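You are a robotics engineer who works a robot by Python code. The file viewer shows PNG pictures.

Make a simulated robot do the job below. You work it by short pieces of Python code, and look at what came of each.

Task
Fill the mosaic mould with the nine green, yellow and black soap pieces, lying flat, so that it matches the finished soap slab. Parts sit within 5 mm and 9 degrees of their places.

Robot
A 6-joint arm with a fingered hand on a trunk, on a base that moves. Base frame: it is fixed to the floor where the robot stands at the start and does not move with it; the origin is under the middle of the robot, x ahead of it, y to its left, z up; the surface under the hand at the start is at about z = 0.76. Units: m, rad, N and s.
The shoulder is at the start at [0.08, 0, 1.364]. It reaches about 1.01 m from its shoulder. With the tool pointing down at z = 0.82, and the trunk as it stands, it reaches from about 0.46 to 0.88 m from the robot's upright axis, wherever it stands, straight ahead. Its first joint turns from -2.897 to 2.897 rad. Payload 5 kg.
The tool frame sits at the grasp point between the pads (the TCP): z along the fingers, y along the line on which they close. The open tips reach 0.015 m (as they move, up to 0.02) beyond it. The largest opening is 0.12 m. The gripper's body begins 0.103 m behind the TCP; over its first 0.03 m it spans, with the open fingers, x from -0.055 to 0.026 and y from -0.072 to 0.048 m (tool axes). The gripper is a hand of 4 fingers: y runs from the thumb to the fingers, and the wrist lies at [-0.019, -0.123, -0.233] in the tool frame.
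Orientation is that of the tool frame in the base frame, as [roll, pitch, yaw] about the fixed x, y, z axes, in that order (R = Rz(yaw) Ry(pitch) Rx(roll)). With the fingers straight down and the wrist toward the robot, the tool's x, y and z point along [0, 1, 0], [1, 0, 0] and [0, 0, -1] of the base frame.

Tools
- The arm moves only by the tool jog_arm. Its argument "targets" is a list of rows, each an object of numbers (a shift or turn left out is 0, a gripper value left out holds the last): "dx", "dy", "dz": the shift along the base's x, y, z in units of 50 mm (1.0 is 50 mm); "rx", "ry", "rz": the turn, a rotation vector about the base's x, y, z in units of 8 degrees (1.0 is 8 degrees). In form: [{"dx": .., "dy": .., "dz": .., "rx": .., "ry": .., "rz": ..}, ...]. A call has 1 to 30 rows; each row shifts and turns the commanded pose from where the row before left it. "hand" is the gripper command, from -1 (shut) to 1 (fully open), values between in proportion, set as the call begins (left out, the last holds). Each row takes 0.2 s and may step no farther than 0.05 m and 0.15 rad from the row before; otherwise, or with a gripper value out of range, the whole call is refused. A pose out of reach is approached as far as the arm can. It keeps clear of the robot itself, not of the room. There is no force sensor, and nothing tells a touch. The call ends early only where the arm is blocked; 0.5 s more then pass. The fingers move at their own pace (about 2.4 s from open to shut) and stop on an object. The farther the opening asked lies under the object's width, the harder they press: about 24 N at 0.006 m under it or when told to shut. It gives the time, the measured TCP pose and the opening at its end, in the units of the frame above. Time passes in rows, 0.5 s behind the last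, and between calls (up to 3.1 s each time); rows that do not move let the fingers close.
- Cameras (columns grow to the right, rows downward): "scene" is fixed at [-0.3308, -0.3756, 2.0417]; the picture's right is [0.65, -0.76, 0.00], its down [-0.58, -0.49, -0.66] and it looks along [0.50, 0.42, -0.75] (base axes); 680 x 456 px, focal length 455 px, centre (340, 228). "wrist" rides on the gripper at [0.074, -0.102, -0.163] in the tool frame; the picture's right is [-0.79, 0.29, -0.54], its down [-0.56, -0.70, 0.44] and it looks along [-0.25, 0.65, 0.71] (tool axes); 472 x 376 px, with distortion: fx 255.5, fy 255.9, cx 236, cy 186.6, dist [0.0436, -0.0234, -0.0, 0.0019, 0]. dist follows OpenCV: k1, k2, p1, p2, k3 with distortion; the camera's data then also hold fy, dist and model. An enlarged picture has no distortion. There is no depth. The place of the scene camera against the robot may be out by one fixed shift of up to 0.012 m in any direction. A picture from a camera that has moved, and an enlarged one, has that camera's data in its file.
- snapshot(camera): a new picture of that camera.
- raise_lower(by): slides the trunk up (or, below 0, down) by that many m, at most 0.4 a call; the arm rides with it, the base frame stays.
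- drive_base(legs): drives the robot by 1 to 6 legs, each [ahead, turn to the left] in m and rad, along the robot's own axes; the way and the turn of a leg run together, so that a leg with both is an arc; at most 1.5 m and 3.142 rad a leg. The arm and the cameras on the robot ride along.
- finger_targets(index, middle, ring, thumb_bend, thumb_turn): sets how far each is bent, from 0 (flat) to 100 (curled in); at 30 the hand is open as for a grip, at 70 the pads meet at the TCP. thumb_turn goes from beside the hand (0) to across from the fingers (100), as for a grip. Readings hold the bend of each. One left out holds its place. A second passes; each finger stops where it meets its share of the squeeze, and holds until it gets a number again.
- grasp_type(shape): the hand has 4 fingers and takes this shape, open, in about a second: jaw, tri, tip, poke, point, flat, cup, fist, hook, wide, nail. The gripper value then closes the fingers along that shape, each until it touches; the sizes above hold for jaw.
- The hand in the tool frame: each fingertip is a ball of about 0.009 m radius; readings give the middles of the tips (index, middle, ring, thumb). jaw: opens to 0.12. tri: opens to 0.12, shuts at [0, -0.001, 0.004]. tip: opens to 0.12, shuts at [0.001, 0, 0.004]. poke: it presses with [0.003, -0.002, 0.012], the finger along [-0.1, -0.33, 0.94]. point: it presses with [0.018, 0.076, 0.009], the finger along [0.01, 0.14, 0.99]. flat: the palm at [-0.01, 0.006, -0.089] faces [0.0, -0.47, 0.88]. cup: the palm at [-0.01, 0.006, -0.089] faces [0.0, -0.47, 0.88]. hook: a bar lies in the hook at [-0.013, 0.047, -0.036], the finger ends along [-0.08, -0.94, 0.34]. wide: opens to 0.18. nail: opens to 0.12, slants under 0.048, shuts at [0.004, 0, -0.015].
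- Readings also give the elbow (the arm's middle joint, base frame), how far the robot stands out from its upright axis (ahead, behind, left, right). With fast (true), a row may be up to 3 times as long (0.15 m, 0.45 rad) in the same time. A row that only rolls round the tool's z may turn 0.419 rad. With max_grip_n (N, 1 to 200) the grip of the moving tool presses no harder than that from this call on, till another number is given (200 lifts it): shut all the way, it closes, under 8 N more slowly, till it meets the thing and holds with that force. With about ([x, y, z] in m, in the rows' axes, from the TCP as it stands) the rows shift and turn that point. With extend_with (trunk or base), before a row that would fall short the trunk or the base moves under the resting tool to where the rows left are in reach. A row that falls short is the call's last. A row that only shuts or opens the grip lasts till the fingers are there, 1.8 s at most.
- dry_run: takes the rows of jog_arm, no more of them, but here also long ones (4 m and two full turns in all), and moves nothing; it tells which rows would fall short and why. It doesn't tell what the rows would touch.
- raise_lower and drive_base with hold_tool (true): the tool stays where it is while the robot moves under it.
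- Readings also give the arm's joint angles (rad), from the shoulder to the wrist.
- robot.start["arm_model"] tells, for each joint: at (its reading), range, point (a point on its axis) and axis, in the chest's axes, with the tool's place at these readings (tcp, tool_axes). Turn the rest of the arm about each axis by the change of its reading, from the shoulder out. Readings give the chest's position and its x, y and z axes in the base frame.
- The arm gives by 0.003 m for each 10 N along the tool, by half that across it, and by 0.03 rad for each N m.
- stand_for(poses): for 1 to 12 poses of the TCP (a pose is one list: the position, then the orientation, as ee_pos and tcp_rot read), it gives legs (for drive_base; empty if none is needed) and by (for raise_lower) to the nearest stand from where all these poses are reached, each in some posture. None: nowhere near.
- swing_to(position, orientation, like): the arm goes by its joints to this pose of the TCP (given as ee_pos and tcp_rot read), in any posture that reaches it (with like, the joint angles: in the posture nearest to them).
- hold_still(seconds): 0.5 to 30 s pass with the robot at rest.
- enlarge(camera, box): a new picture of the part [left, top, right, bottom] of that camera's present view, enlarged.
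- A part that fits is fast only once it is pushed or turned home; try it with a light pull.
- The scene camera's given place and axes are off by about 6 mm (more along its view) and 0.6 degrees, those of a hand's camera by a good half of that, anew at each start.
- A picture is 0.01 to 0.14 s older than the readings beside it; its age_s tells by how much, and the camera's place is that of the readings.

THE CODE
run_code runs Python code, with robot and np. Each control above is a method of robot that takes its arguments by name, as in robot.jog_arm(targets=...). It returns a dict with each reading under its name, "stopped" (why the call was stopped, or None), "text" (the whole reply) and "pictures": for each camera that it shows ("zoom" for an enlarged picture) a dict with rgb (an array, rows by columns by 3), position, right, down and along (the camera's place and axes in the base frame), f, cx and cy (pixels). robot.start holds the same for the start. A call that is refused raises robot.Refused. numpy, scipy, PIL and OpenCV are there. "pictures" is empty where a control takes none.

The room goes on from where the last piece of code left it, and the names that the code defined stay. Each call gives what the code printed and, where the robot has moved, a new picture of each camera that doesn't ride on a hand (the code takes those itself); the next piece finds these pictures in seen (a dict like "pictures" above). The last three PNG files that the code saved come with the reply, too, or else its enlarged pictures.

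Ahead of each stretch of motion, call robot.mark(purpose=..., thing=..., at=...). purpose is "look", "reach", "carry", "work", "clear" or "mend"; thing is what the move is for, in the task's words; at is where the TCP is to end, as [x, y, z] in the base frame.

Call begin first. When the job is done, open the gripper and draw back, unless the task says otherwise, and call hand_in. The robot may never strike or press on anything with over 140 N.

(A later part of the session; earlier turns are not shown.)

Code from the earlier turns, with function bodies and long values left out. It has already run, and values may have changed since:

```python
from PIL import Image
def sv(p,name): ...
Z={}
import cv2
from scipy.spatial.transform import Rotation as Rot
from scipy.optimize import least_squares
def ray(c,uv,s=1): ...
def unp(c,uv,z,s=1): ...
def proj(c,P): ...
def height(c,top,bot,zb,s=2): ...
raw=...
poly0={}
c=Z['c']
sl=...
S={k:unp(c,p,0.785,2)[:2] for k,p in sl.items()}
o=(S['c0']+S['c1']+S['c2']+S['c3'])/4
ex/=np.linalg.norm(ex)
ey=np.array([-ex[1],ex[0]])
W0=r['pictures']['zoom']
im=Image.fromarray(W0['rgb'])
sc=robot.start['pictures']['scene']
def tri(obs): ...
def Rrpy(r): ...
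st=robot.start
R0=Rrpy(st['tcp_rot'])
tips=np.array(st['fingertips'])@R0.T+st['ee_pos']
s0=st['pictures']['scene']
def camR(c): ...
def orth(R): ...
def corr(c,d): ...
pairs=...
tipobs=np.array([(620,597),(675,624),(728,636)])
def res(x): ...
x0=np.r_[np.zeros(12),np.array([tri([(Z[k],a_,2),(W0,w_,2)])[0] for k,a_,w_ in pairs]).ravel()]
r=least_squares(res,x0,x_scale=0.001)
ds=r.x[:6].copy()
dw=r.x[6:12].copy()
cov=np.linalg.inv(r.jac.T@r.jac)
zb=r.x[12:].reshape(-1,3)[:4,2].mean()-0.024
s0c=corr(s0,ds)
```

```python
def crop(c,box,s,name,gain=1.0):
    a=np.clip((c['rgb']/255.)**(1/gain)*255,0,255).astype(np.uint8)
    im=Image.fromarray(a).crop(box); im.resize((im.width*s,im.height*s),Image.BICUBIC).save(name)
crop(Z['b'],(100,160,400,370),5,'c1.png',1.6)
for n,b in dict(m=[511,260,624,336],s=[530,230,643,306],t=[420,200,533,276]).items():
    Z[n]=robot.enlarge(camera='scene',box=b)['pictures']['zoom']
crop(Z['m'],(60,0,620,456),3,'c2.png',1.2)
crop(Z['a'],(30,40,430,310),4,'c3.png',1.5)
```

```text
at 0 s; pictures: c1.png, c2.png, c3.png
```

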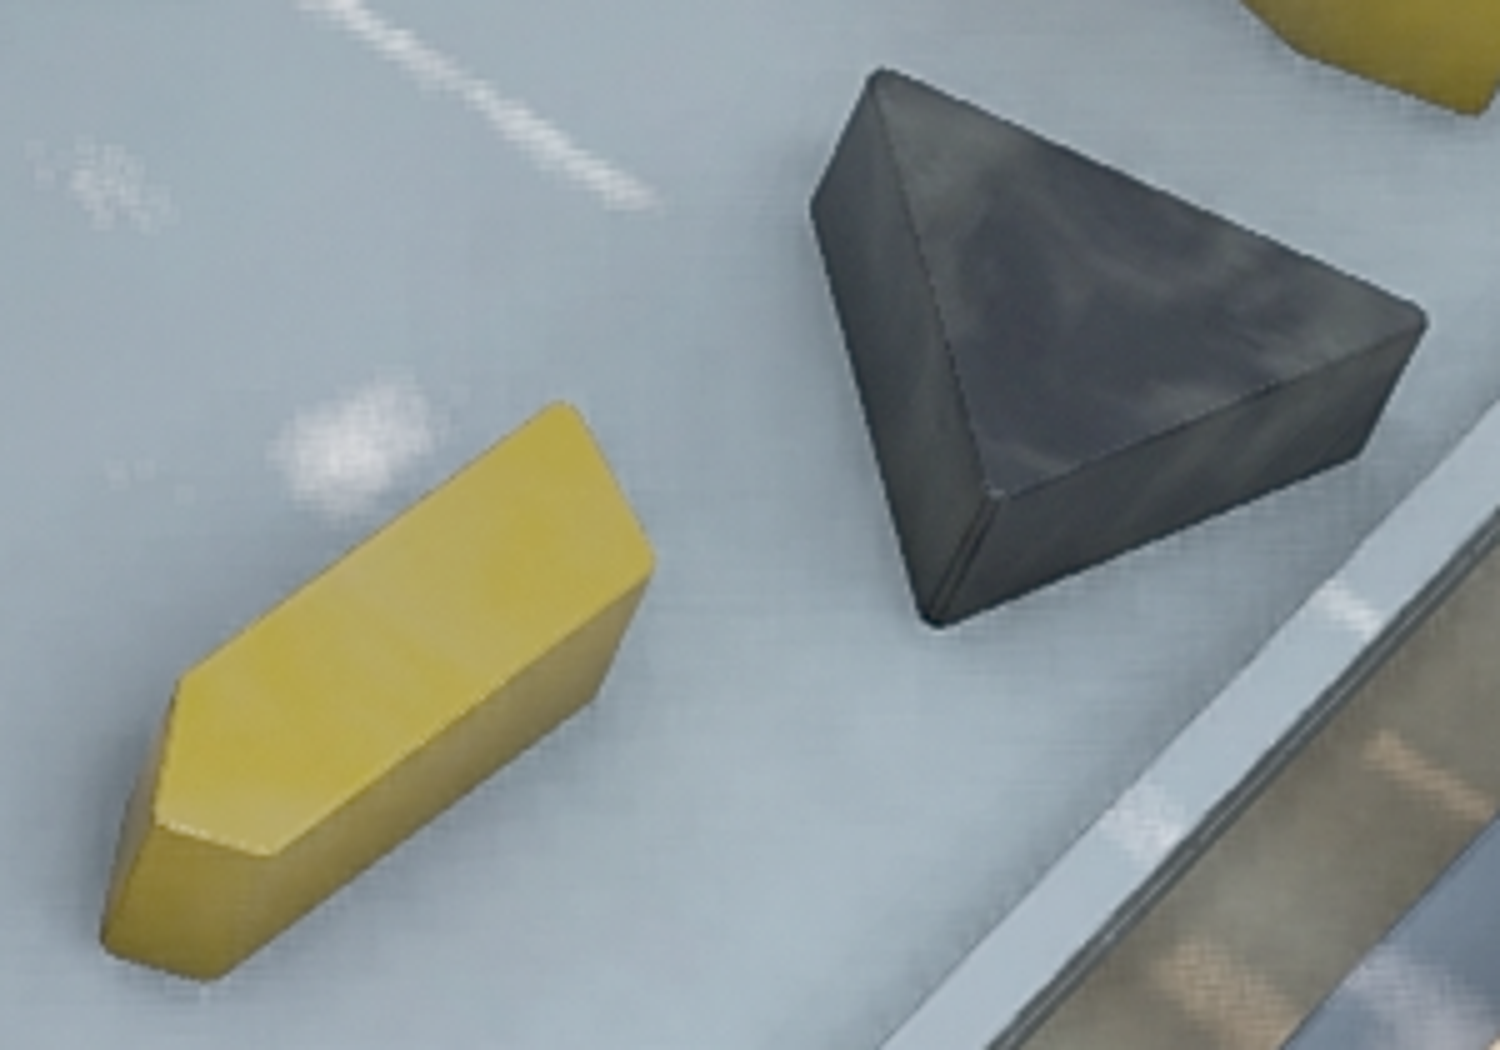

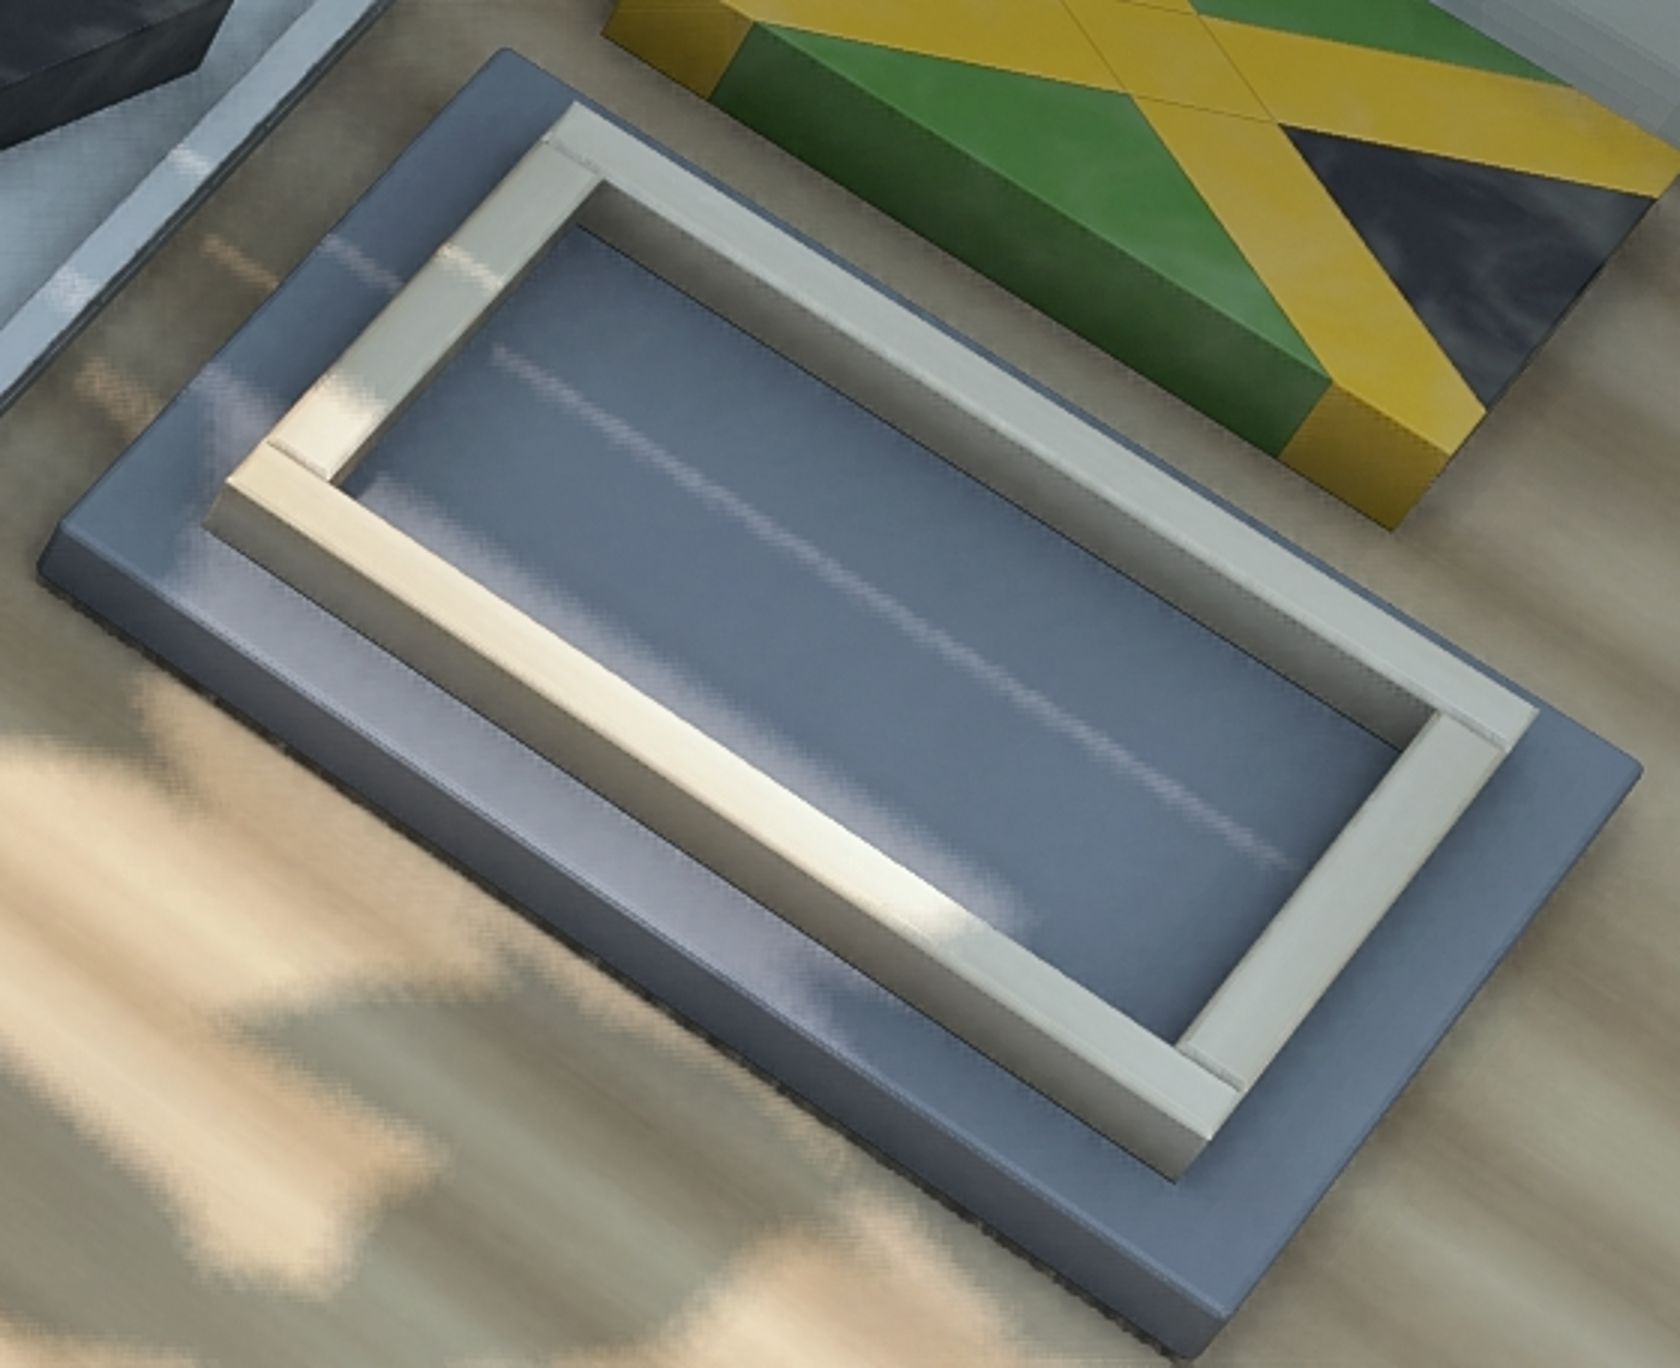

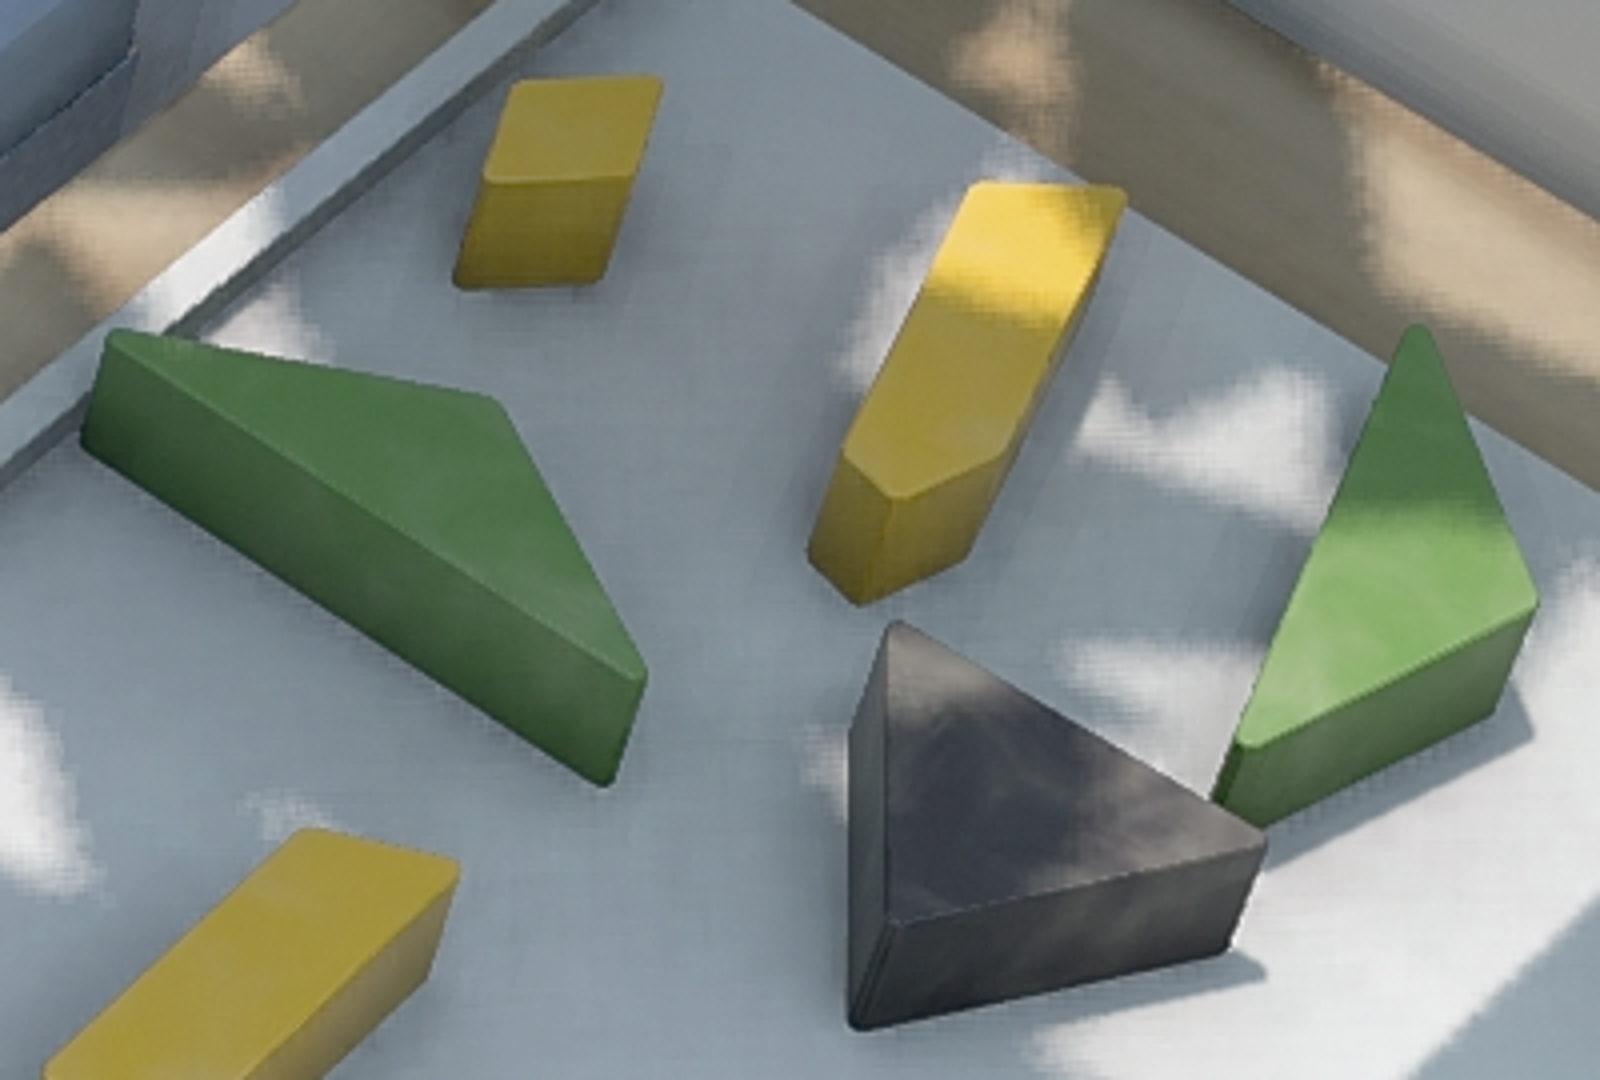

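```python
lib=r'''
from scipy.ndimage import map_coordinates, gaussian_filter
from PIL import ImageDraw
def R2(a): return np.array([[np.cos(a),-np.sin(a)],[np.sin(a),np.cos(a)]])
def Rz(a): return Rot.from_euler('z',a).as_matrix()
def cen(P):
    Q=np.roll(P,-1,0); w=P[:,0]*Q[:,1]-Q[:,0]*P[:,1]; return ((P+Q)*w[:,None]).sum(0)/(3*w.sum())
def inset(P,d):
    e=np.roll(P,-1,0)-P; e/=np.linalg.norm(e,axis=1)[:,None]; n=np.c_[e[:,1],-e[:,0]]; c=(n*P).sum(1)-d
    m=np.roll(n,1,0); cm=np.roll(c,1); det=m[:,0]*n[:,1]-m[:,1]*n[:,0]
    return np.c_[(cm*n[:,1]-c*m[:,1])/det,(m[:,0]*c-n[:,0]*cm)/det]
def cells(G):
    hx,hy,b=G['hx'],G['hy'],G['b']; D=np.hypot(hx,hy); gx=b*D/hy; ky=b*D/hx
    return dict(G=np.array([(-hx,-(hy-ky)),(-gx,0),(-hx,hy-ky)]),     # near green
      K=np.array([(0,ky),(hx-gx,hy),(-(hx-gx),hy)]),                   # left black
      D=np.array([(gx,0),(0,ky),(-gx,0),(0,-ky)]),
      Y=np.array([(gx,0),(hx,hy-ky),(hx,hy),(hx-gx,hy),(0,ky)]),       # far left arm
      W=np.array([(0,ky),(-(hx-gx),hy),(-hx,hy),(-hx,hy-ky),(-gx,0)])) # near left arm
def shape(G,t):
    P=cells(G)[t]; return inset(P,G['d'])-cen(P)
def prism_edges(P,z0,z1,trim=0.004):
    n=len(P); E=[]; e=np.roll(P,-1,0)-P; e/=np.linalg.norm(e,axis=1)[:,None]; N=np.c_[e[:,1],-e[:,0],np.zeros(n)]
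    for i in range(n):
        a,b=P[i],P[(i+1)%n]
        E.append((np.r_[a,z1],np.r_[b,z1],N[i],np.array([0,0,1.])))
        E.append((np.r_[a,z0],np.r_[b,z0],N[i],N[i]))
    return E
def mould_edges(G):
    a,b,t,h=G['ix'],G['iy'],G['wt'],G['wh']; E=[]; up=np.array([0,0,1.])
    rect=lambda a,b:np.array([(a,-b),(a,b),(-a,b),(-a,-b)])
    for p,q,n,m in prism_edges(rect(a,b),0,h): E.append((p,q,-n,up if p[2]>0 else -n))
    E+=prism_edges(rect(a+t,b+t),0,h)
    E+=prism_edges(rect(a+t+G['bx'],b+t+G['by']),-G['bh'],0)
    return E
def slab_edges(G):
    a,b=G['hx'],G['hy']; E=prism_edges(np.array([(a,-b),(a,b),(-a,b),(-a,-b)]),0,G['h']); C=cells(G); up=np.array([0,0,1.])
    for s in (1,-1):
        for p,q in [(C['G'][0],C['G'][1]),(C['G'][1],C['G'][2]),(C['K'][0],C['K'][1]),(C['K'][2],C['K'][0])]:
            E.append((np.r_[s*p,G['h']],np.r_[s*q,G['h']],up,up))
    return E
def edges(G,t):
    if t=='M': return mould_edges(G)
    if t=='S': return slab_edges(G)
    return prism_edges(shape(G,t),0,G['h'])
def Tm(p,R):
    T=np.eye(4); T[:3,:3]=R; T[:3,3]=p; return T
def Tflat(x,y,z,a): return Tm([x,y,z],Rz(a))
def app(T,P): return np.asarray(P)@T[:3,:3].T+T[:3,3]
def solids(G,t):
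    rect=lambda x0,x1,y0,y1:np.array([(x1,y0),(x1,y1),(x0,y1),(x0,y0)])
    if t=='M':
        a,b,w,h=G['ix'],G['iy'],G['wt'],G['wh']
        return [(rect(a,a+w,-b-w,b+w),0,h),(rect(-a-w,-a,-b-w,b+w),0,h),(rect(-a,a,b,b+w),0,h),(rect(-a,a,-b-w,-b),0,h)]
    if t=='S': return [(rect(-G['hx'],G['hx'],-G['hy'],G['hy']),0,G['h'])]
    return [(shape(G,t),0,G['h'])]
def hidden(o,P,occ,grow=0.0):
    hid=np.zeros(len(P),bool)
    for T,(poly,z0,z1),g in occ:
        Ti=np.linalg.inv(T); ol=app(Ti,o); Pl=app(Ti,P); d=ol-Pl
        e=np.roll(poly,-1,0)-poly; e/=np.linalg.norm(e,axis=1)[:,None]; N=np.c_[e[:,1],-e[:,0],np.zeros(len(e))]
        c=(N[:,:2]*poly).sum(1); N=np.r_[N,[[0,0,1],[0,0,-1]]]; c=np.r_[c,z1,-z0]+g
        num=c[None]-Pl@N.T; den=d@N.T
        with np.errstate(all='ignore'): t=num/den
        t0=np.where(den<0,t,-np.inf).max(1); t1=np.where(den>0,t,np.inf).min(1)
        hid|=(np.maximum(t0,0.002/np.linalg.norm(d,axis=1))<np.minimum(t1,1))
    return hid
def measure(c,G,t,T,occ=(),R=4,step=0.003,mask=None,thr=4,trim=0.004,use=None):
    "-> rows (edge, s, u, v, nu, nv, strength)"
    if '_s' not in c['_raw']: c['_raw']['_s']=gaussian_filter(np.sqrt(c['rgb']/255.)*255,(0.7,0.7,0))
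    im=c['_raw']['_s']; H,W=im.shape[:2]; o=np.array(c['position']); out=[]
    for i,(p,q,n1,n2) in enumerate(edges(G,t)):
        if use is not None and i not in use: continue
        L=np.linalg.norm(q-p); pw,qw=app(T,p),app(T,q); v=o-(pw+qw)/2; v/=np.linalg.norm(v)
        f1,f2=T[:3,:3]@n1@v,T[:3,:3]@n2@v
        if max(f1,f2)<0.12 or abs(f1)<0.06: continue
        tr=min(trim*(2 if t=='G' else 1),L*0.3); s=np.linspace(tr/L,1-tr/L,max(2,int(L/step)))
        P=pw+s[:,None]*(qw-pw); ok=~hidden(o,P,occ)&((P-o)@c['along']>0.02)
        uv=proj(c,P); tg=proj(c,P+(qw-pw)*0.01)-uv; tg/=np.linalg.norm(tg,axis=1)[:,None]; nr=np.c_[tg[:,1],-tg[:,0]]
        ok&=(uv[:,0]>R+3)&(uv[:,0]<W-R-3)&(uv[:,1]>R+3)&(uv[:,1]<H-R-3)
        k=np.arange(-R-1,R+1.01,0.25)
        for j in np.where(ok)[0]:
            if mask is not None and mask[int(uv[j,1]),int(uv[j,0])]: continue
            g=uv[j]+k[:,None,None]*nr[j]+np.array([-2,-1,0,1,2])[None,:,None]*tg[j]-0.5
            pr=np.stack([map_coordinates(im[...,ch],[g[...,1],g[...,0]],order=1).mean(1) for ch in range(3)],1)
            gr=np.linalg.norm(pr[8:]-pr[:-8],axis=1)/2; kk=k[4:-4]
            pk=[m for m in range(1,len(gr)-1) if gr[m]>=gr[m-1] and gr[m]>gr[m+1] and gr[m]>thr]
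            if not pk: continue
            m=max(pk,key=lambda m:np.sqrt(gr[m])*np.exp(-0.5*(kk[m]/(R*0.9))**2))
            dd=0.5*(gr[m-1]-gr[m+1])/(gr[m-1]-2*gr[m]+gr[m+1]-1e-9)
            x=uv[j]+(kk[m]+dd*0.25)*nr[j]; out.append((i,s[j],x[0],x[1],nr[j,0],nr[j,1],gr[m]))
    return np.array(out).reshape(-1,7)
def resid(c,E,T,m):
    if not len(m): return np.zeros(0)
    A=np.array([e[0] for e in E]); B=np.array([e[1] for e in E]); i=m[:,0].astype(int)
    uv=proj(c,app(T,A[i]+m[:,1:2]*(B[i]-A[i]))); return ((uv-m[:,2:4])*m[:,4:6]).sum(1)
def draw(c,G,objs,name,s=2,box=None,ms=(),pts=None,gain=1.3):
    a=(255*(c['rgb']/255.)**(1/gain)).astype(np.uint8); im=Image.fromarray(a); x0=y0=0
    if box: im=im.crop(box); x0,y0=box[:2]
    im=im.resize((im.width*s,im.height*s),Image.BICUBIC); D=ImageDraw.Draw(im); o=np.array(c['position'])
    for t,T in objs:
        for p,q,n1,n2 in edges(G,t):
            pw,qw=app(T,p),app(T,q); v=o-pw
            if max(T[:3,:3]@n1@v,T[:3,:3]@n2@v)<0 or min((pw-o)@c['along'],(qw-o)@c['along'])<0.02: continue
            uv=(proj(c,np.linspace(pw,qw,6))-[x0,y0])*s
            if np.abs(uv).max()<1e4: D.line([tuple(x) for x in uv],fill=(255,0,0),width=1)
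    for m in ms:
        for x in (m[:,2:4]-[x0,y0])*s: D.ellipse([x[0]-1,x[1]-1,x[0]+1,x[1]+1],fill=(0,255,255))
    if pts is not None:
        for P in pts:
            x=(proj(c,P)[0]-[x0,y0])*s; r=0.009*c['f']/((P-o)@c['along'])*s; D.ellipse([x[0]-r,x[1]-r,x[0]+r,x[1]+r],outline=(255,0,255))
    im.save(name)
def cc(c):
    d=dict(corr(c,ds if c['cam']=='scene' else dw)); d['_raw']=c; return d
'''
exec(lib)
for k in Z: Z[k]['cam']='scene'
W0['cam']='wrist'; s0['cam']='scene'
G=dict(hx=.045,hy=.075,b=.0109,d=.0005,h=.024,ix=.0462,iy=.0762,wt=.012,wh=.014,bx=.016,by=.016,bh=.012,zb=0.848,zt=0.854)
TY=dict(D='D',G1='G',G2='G',K1='K',K2='K',YA='W',YB='W',YC='Y',YD='Y',M='M',S='S')
pose={}
for n,(k,pts) in raw.items():
    P=np.array([unp(cc(Z[k]),p,G['zt']+G['h'],2) for p in pts])[::-1,:2]; Q=shape(G,TY[n]); best=[]
    for sh in range(len(P)):
        Pp=np.roll(P,sh,0); A=Pp-Pp.mean(0); B=Q-Q.mean(0)
        a=np.arctan2((B[:,0]*A[:,1]-B[:,1]*A[:,0]).sum(),(A*B).sum()); e=np.sqrt(((B@R2(a).T-A)**2).sum(1).mean())
        best.append((e,a,Pp.mean(0)-R2(a)@Q.mean(0)))
    best.sort(key=lambda x:x[0]); e,a,p=best[0]; pose[n]=np.r_[p,a]; print(n,p,np.degrees(a).round(1),[round(b[0]*1000,1) for b in best])
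def rectpose(pts,z):
    P=np.array([unp(cc(Z['c']),p,z,2)[:2] for p in pts]); e=P[0]-P[3]+P[1]-P[2]; return np.r_[P.mean(0),np.arctan2(e[1],e[0])-np.pi/2]
pose['M']=rectpose([(353,471),(519,291),(980,579),(823,784)],G['zb']+.026)
pose['S']=rectpose([(553,219),(674,92),(1050,318),(938,457)],G['zb']+.024)
print(pose['M'],pose['S'])
def Tof(n,G=None,pose_=None):
    G=G or globals()['G']; p=(pose_ or pose)[n]
    z=G['zb'] if n=='S' else G['zb']+G['bh'] if (n=='M' or n in placed) else G['zt']
    return Tflat(p[0],p[1],z,p[2])
placed=set()
allobj=lambda:[(TY[n],Tof(n)) for n in pose]
draw(cc(Z['c']),G,allobj(),'c1.png'); draw(cc(Z['a']),G,allobj(),'c2.png'); draw(cc(W0),G,allobj(),'c3.png')
```

```text
D [0.8505 0.0234] -103.7 [np.float64(0.8), np.float64(0.8), np.float64(7.4), np.float64(7.4)]
G1 [0.7743 0.0057] -5.4 [np.float64(3.4), np.float64(31.3), np.float64(31.6)]
YA [ 0.8526 -0.0438] 70.4 [np.float64(0.6), np.float64(22.1), np.float64(22.4), np.float64(32.9), np.float64(33.2)]
G2 [ 0.8516 -0.1115] -77.6 [np.float64(2.8), np.float64(31.2), np.float64(31.9)]
K1 [ 0.7742 -0.0921] -93.0 [np.float64(0.9), np.float64(1.7), np.float64(1.7)]
YB [ 0.6729 -0.0265] 55.5 [np.float64(1.1), np.float64(22.3), np.float64(22.5), np.float64(33.4), np.float64(33.5)]
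YC [ 0.8325 -0.218 ] -169.5 [np.float64(0.7), np.float64(22.0), np.float64(22.3), np.float64(33.0), np.float64(33.3)]
K2 [ 0.7475 -0.2369] -83.4 [np.float64(0.9), np.float64(1.5), np.float64(1.6)]
YD [ 0.656  -0.2013] 109.0 [np.float64(0.8), np.float64(21.6), np.float64(22.5), np.float64(32.9), np.float64(33.3)]
[ 0.719  -0.4043 -0.0894] [ 0.8664 -0.3979 -0.099 ]
at 0 s; pictures: c1.png, c2.png, c3.png
```

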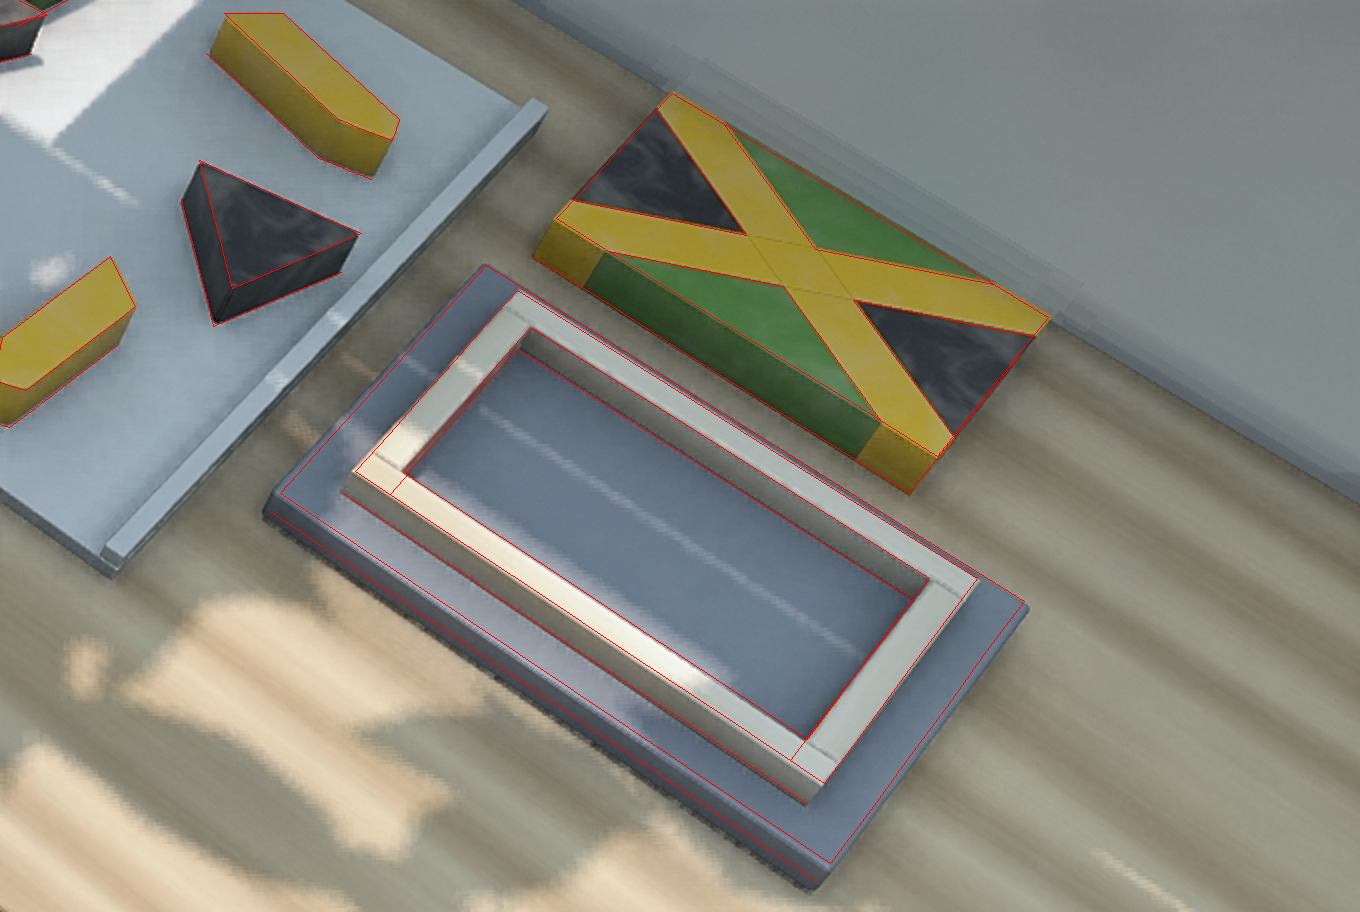

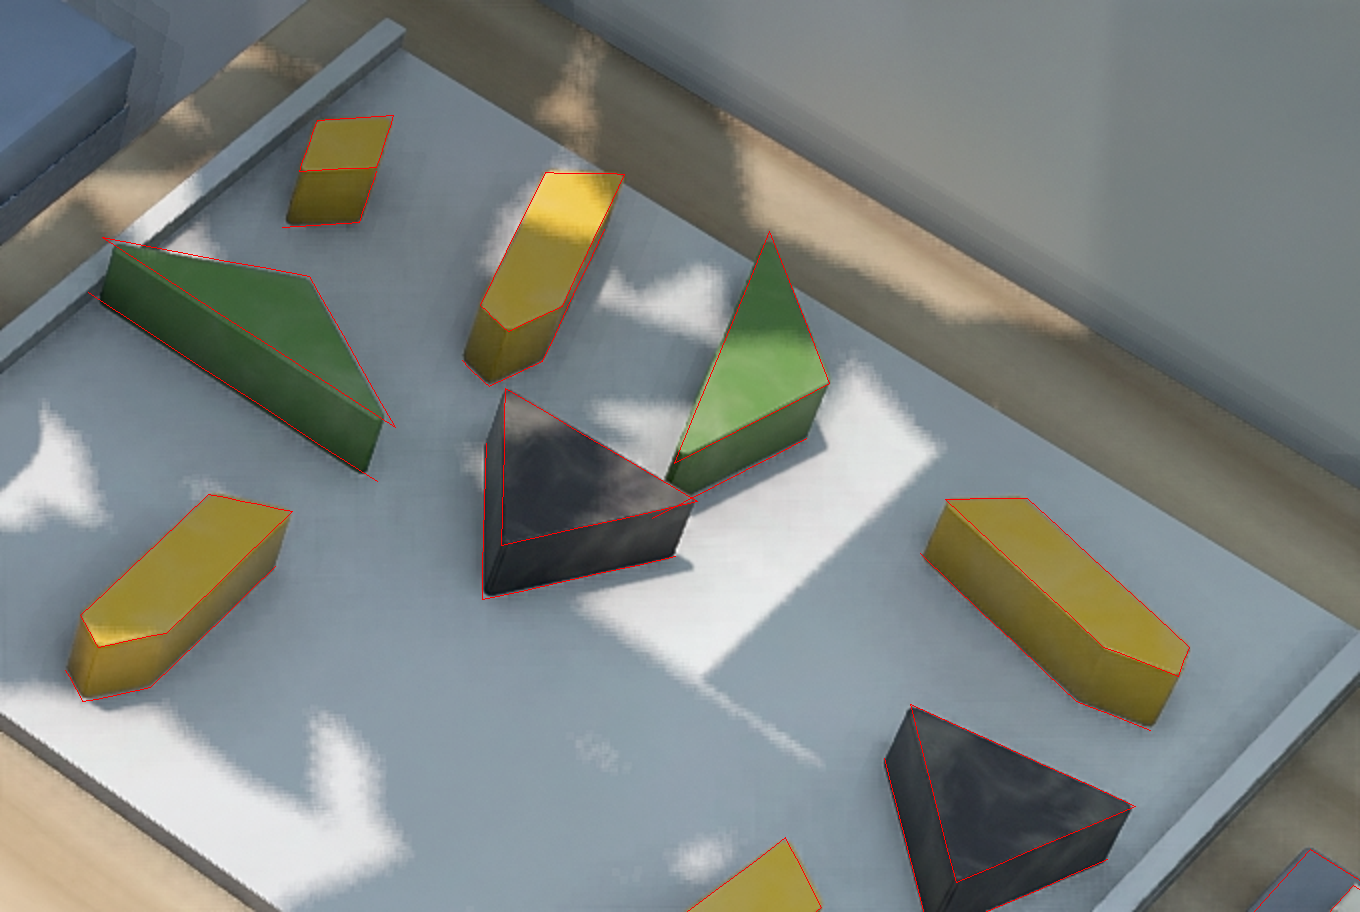

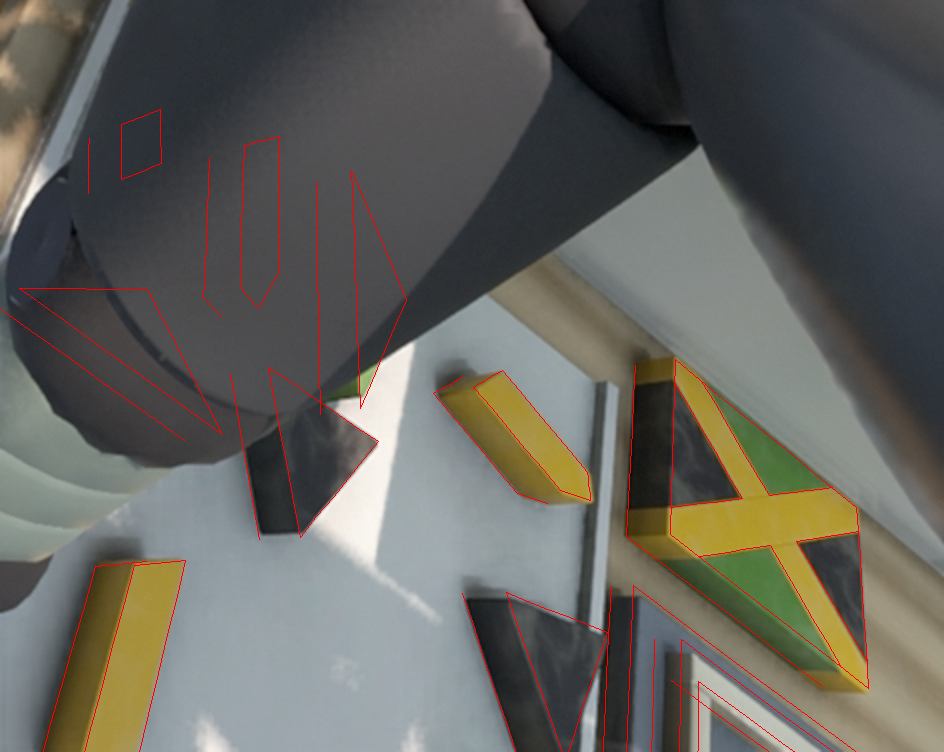

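```python
lib2=r'''
def Tof(n,G_=None,pose_=None):
    g=G_ or G; p=(pose_ or pose)[n]
    z=g['zb'] if n=='S' else g['zm'] if (n=='M' or n in placed) else g['zt']
    return Tflat(p[0],p[1],z,p[2])
def occl(names=None,skip=None):
    return [(Tof(n),s,-0.0012 if n==skip else 0.001) for n in (names or pose) for s in solids(G,TY[n]) if n!=skip or n=='M']
def polymask(c,polys,s=1):
    m=np.zeros(c['rgb'].shape[:2],np.uint8)
    for p in polys: cv2.fillPoly(m,[np.round(np.array(p)/s).astype(np.int32)],1)
    return m>0
def remeasure(c,names,R=4):
    k=cc(c); c['ms']={n:measure(k,G,TY[n],Tof(n),occl(skip=n),R=R,mask=c.get('mask')) for n in names}
    c['ms']={n:m for n,m in c['ms'].items() if len(m)>=4}
def BA(pics,gk,names,cams=True,extra=None,verbose=True):
    global ds,dw
    wp=[c for c in pics if c['cam']=='wrist']; grp=sorted({c.get('grp',0) for c in wp})
    x0=np.r_[ds,dw,[G[k] for k in gk],np.concatenate([pose[n] for n in names]),np.zeros(6*len(grp))]
    def un(x):
        g=dict(G); g.update(zip(gk,x[12:])); o=12+len(gk); p=dict(pose); p.update({n:x[o+3*i:o+3*i+3] for i,n in enumerate(names)})
        return (x[:6],x[6:12]) if cams else (ds,dw),g,p,x[o+3*len(names):].reshape(-1,6)
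    def f(x,split=False):
        (a,b),g,p,e=un(x); E={t:edges(g,t) for t in set(TY.values())}; out=[]; sp=[]
        for c in pics:
            k=corr(c,a) if c['cam']=='scene' else corr(corr(c,b),e[grp.index(c.get('grp',0))])
            r=np.concatenate([resid(k,E[TY[n]],Tof(n,g,p),m) for n,m in c['ms'].items()]+[np.zeros(0)]); sp.append(r)
            r=r/c.get('sig',0.6); out.append(np.sign(r)*np.sqrt(np.log1p(r*r))*0.5)
        if split: return sp
        out+=[x[:6]/[.007,.007,.01,.008,.008,.008],x[6:12]/[.002,.002,.003,.004,.004,.004],(e/[.0003,.0003,.0003,.001,.001,.001]).ravel(),(x[12:]-x0[12:])/0.02]
        if extra: out.append(extra(a,b,g,p))
        return np.concatenate(out)
    r=least_squares(f,x0,x_scale=0.001,max_nfev=25); (a,b),g,p,e=un(r.x); ds,dw=a.copy(),b.copy(); G.update(g); pose.update({n:p[n].copy() for n in names})
    if verbose:
        sd=np.sqrt(np.diag(np.linalg.inv(r.jac.T@r.jac)))
        print('ds',ds,'dw',dw,'sd',sd[:12]); print({k:(round(G[k]*1000,2),round(s*1000,2)) for k,s in zip(gk,sd[12:])})
        print('fit',[(len(s),round(float(np.median(np.abs(s))),2)) for s in f(r.x,True) if len(s)]); print('e',e)
'''
exec(lib2)
G['zm']=0.865; G['bx']=G['by']=.018
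pose['M']=rectpose([(353,471),(519,291),(980,579),(823,784)],G['zm']+.014)
W0['mask']=polymask(W0,[[(0,0),(720,0),(710,160),(290,430),(200,480),(50,580),(0,630)]],2)
ex0=lambda a,b,g,p:((proj(corr(Z['h'],a),tips[:3])*2-tipobs)/4).ravel()
pics=[Z['a'],Z['b'],Z['m'],Z['s'],Z['t'],W0]
gk=['hx','hy','b','d','h','ix','iy','wt','wh','bx','by','bh','zb','zt','zm']
import time; t0=time.time()
for R in (4,3):
    for c in pics: remeasure(c,list(pose),R)
    BA(pics,gk,list(pose),extra=ex0)
print(time.time()-t0)
for n in pose: print(n,pose[n][:2],np.degrees(pose[n][2]).round(1))
draw(cc(Z['m']),G,allobj(),'c1.png',ms=Z['m']['ms'].values()); draw(cc(Z['a']),G,allobj(),'c2.png',ms=Z['a']['ms'].values()); draw(cc(W0),G,allobj(),'c3.png',ms=W0['ms'].values())
```

```text
ds [-0.0039  0.0006 -0.0043  0.0122 -0.0019 -0.0052] dw [ 0.0025 -0.0004  0.0031 -0.002  -0.0034 -0.0012] sd [0.004  0.0027 0.008  0.0013 0.0024 0.0022 0.0014 0.0015 0.0021 0.0024 0.0021 0.0023]
{'hx': (np.float64(46.67), np.float64(0.29)), 'hy': (np.float64(76.09), np.float64(0.47)), 'b': (np.float64(11.2), np.float64(0.07)), 'd': (np.float64(0.74), np.float64(0.03)), 'h': (np.float64(23.59), np.float64(0.16)), 'ix': (np.float64(46.96), np.float64(0.29)), 'iy': (np.float64(78.62), np.float64(11.6)), 'wt': (np.float64(12.04), np.float64(0.09)), 'wh': (np.float64(14.49), np.float64(0.12)), 'bx': (np.float64(16.37), np.float64(0.13)), 'by': (np.float64(17.2), np.float64(0.14)), 'bh': (np.float64(14.02), np.float64(0.19)), 'zb': (np.float64(846.75), np.float64(3.1)), 'zt': (np.float64(854.65), np.float64(2.99)), 'zm': (np.float64(863.59), np.float64(2.99))}
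fit [(591, 0.18), (889, 0.17), (908, 0.19), (817, 0.17), (601, 0.18), (830, 0.24)]
e [[ 0.0001 -0.      0.     -0.0001 -0.0002 -0.0001]]
ds [-0.0046  0.001  -0.004   0.0126 -0.0016 -0.0045] dw [ 0.0025 -0.0005  0.0031 -0.0026 -0.0031 -0.0007] sd [0.0039 0.0026 0.0081 0.0012 0.0023 0.0022 0.0014 0.0015 0.0022 0.0024 0.0021 0.0023]
{'hx': (np.float64(46.66), np.float64(0.29)), 'hy': (np.float64(76.06), np.float64(0.46)), 'b': (np.float64(11.19), np.float64(0.07)), 'd': (np.float64(0.73), np.float64(0.03)), 'h': (np.float64(23.56), np.float64(0.16)), 'ix': (np.float64(46.94), np.float64(0.29)), 'iy': (np.float64(79.0), np.float64(14.21)), 'wt': (np.float64(12.04), np.float64(0.09)), 'wh': (np.float64(14.48), np.float64(0.12)), 'bx': (np.float64(16.35), np.float64(0.13)), 'by': (np.float64(17.07), np.float64(0.13)), 'bh': (np.float64(14.06), np.float64(0.2)), 'zb': (np.float64(846.96), np.float64(3.09)), 'zt': (np.float64(854.88), np.float64(2.99)), 'zm': (np.float64(863.7), np.float64(2.98))}
fit [(620, 0.18), (908, 0.16), (933, 0.19), (848, 0.16), (630, 0.16), (833, 0.24)]
e [[ 0.0001 -0.      0.     -0.0002 -0.0002 -0.    ]]
42.8253448009491
D [0.8506 0.0234] -104.2
G1 [0.7723 0.006 ] -5.8
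YA [ 0.8527 -0.0433] 69.5
G2 [ 0.8512 -0.1108] -78.1
K1 [ 0.7736 -0.0917] -93.2
YB [ 0.6725 -0.026 ] 54.4
YC [ 0.8307 -0.2175] -168.3
K2 [ 0.7456 -0.2363] -83.6
YD [ 0.6543 -0.2007] 109.2
M [ 0.7121 -0.4063] -5.9
S [ 0.8663 -0.3978] -6.0
at 0 s; pictures: c1.png, c2.png, c3.png
```

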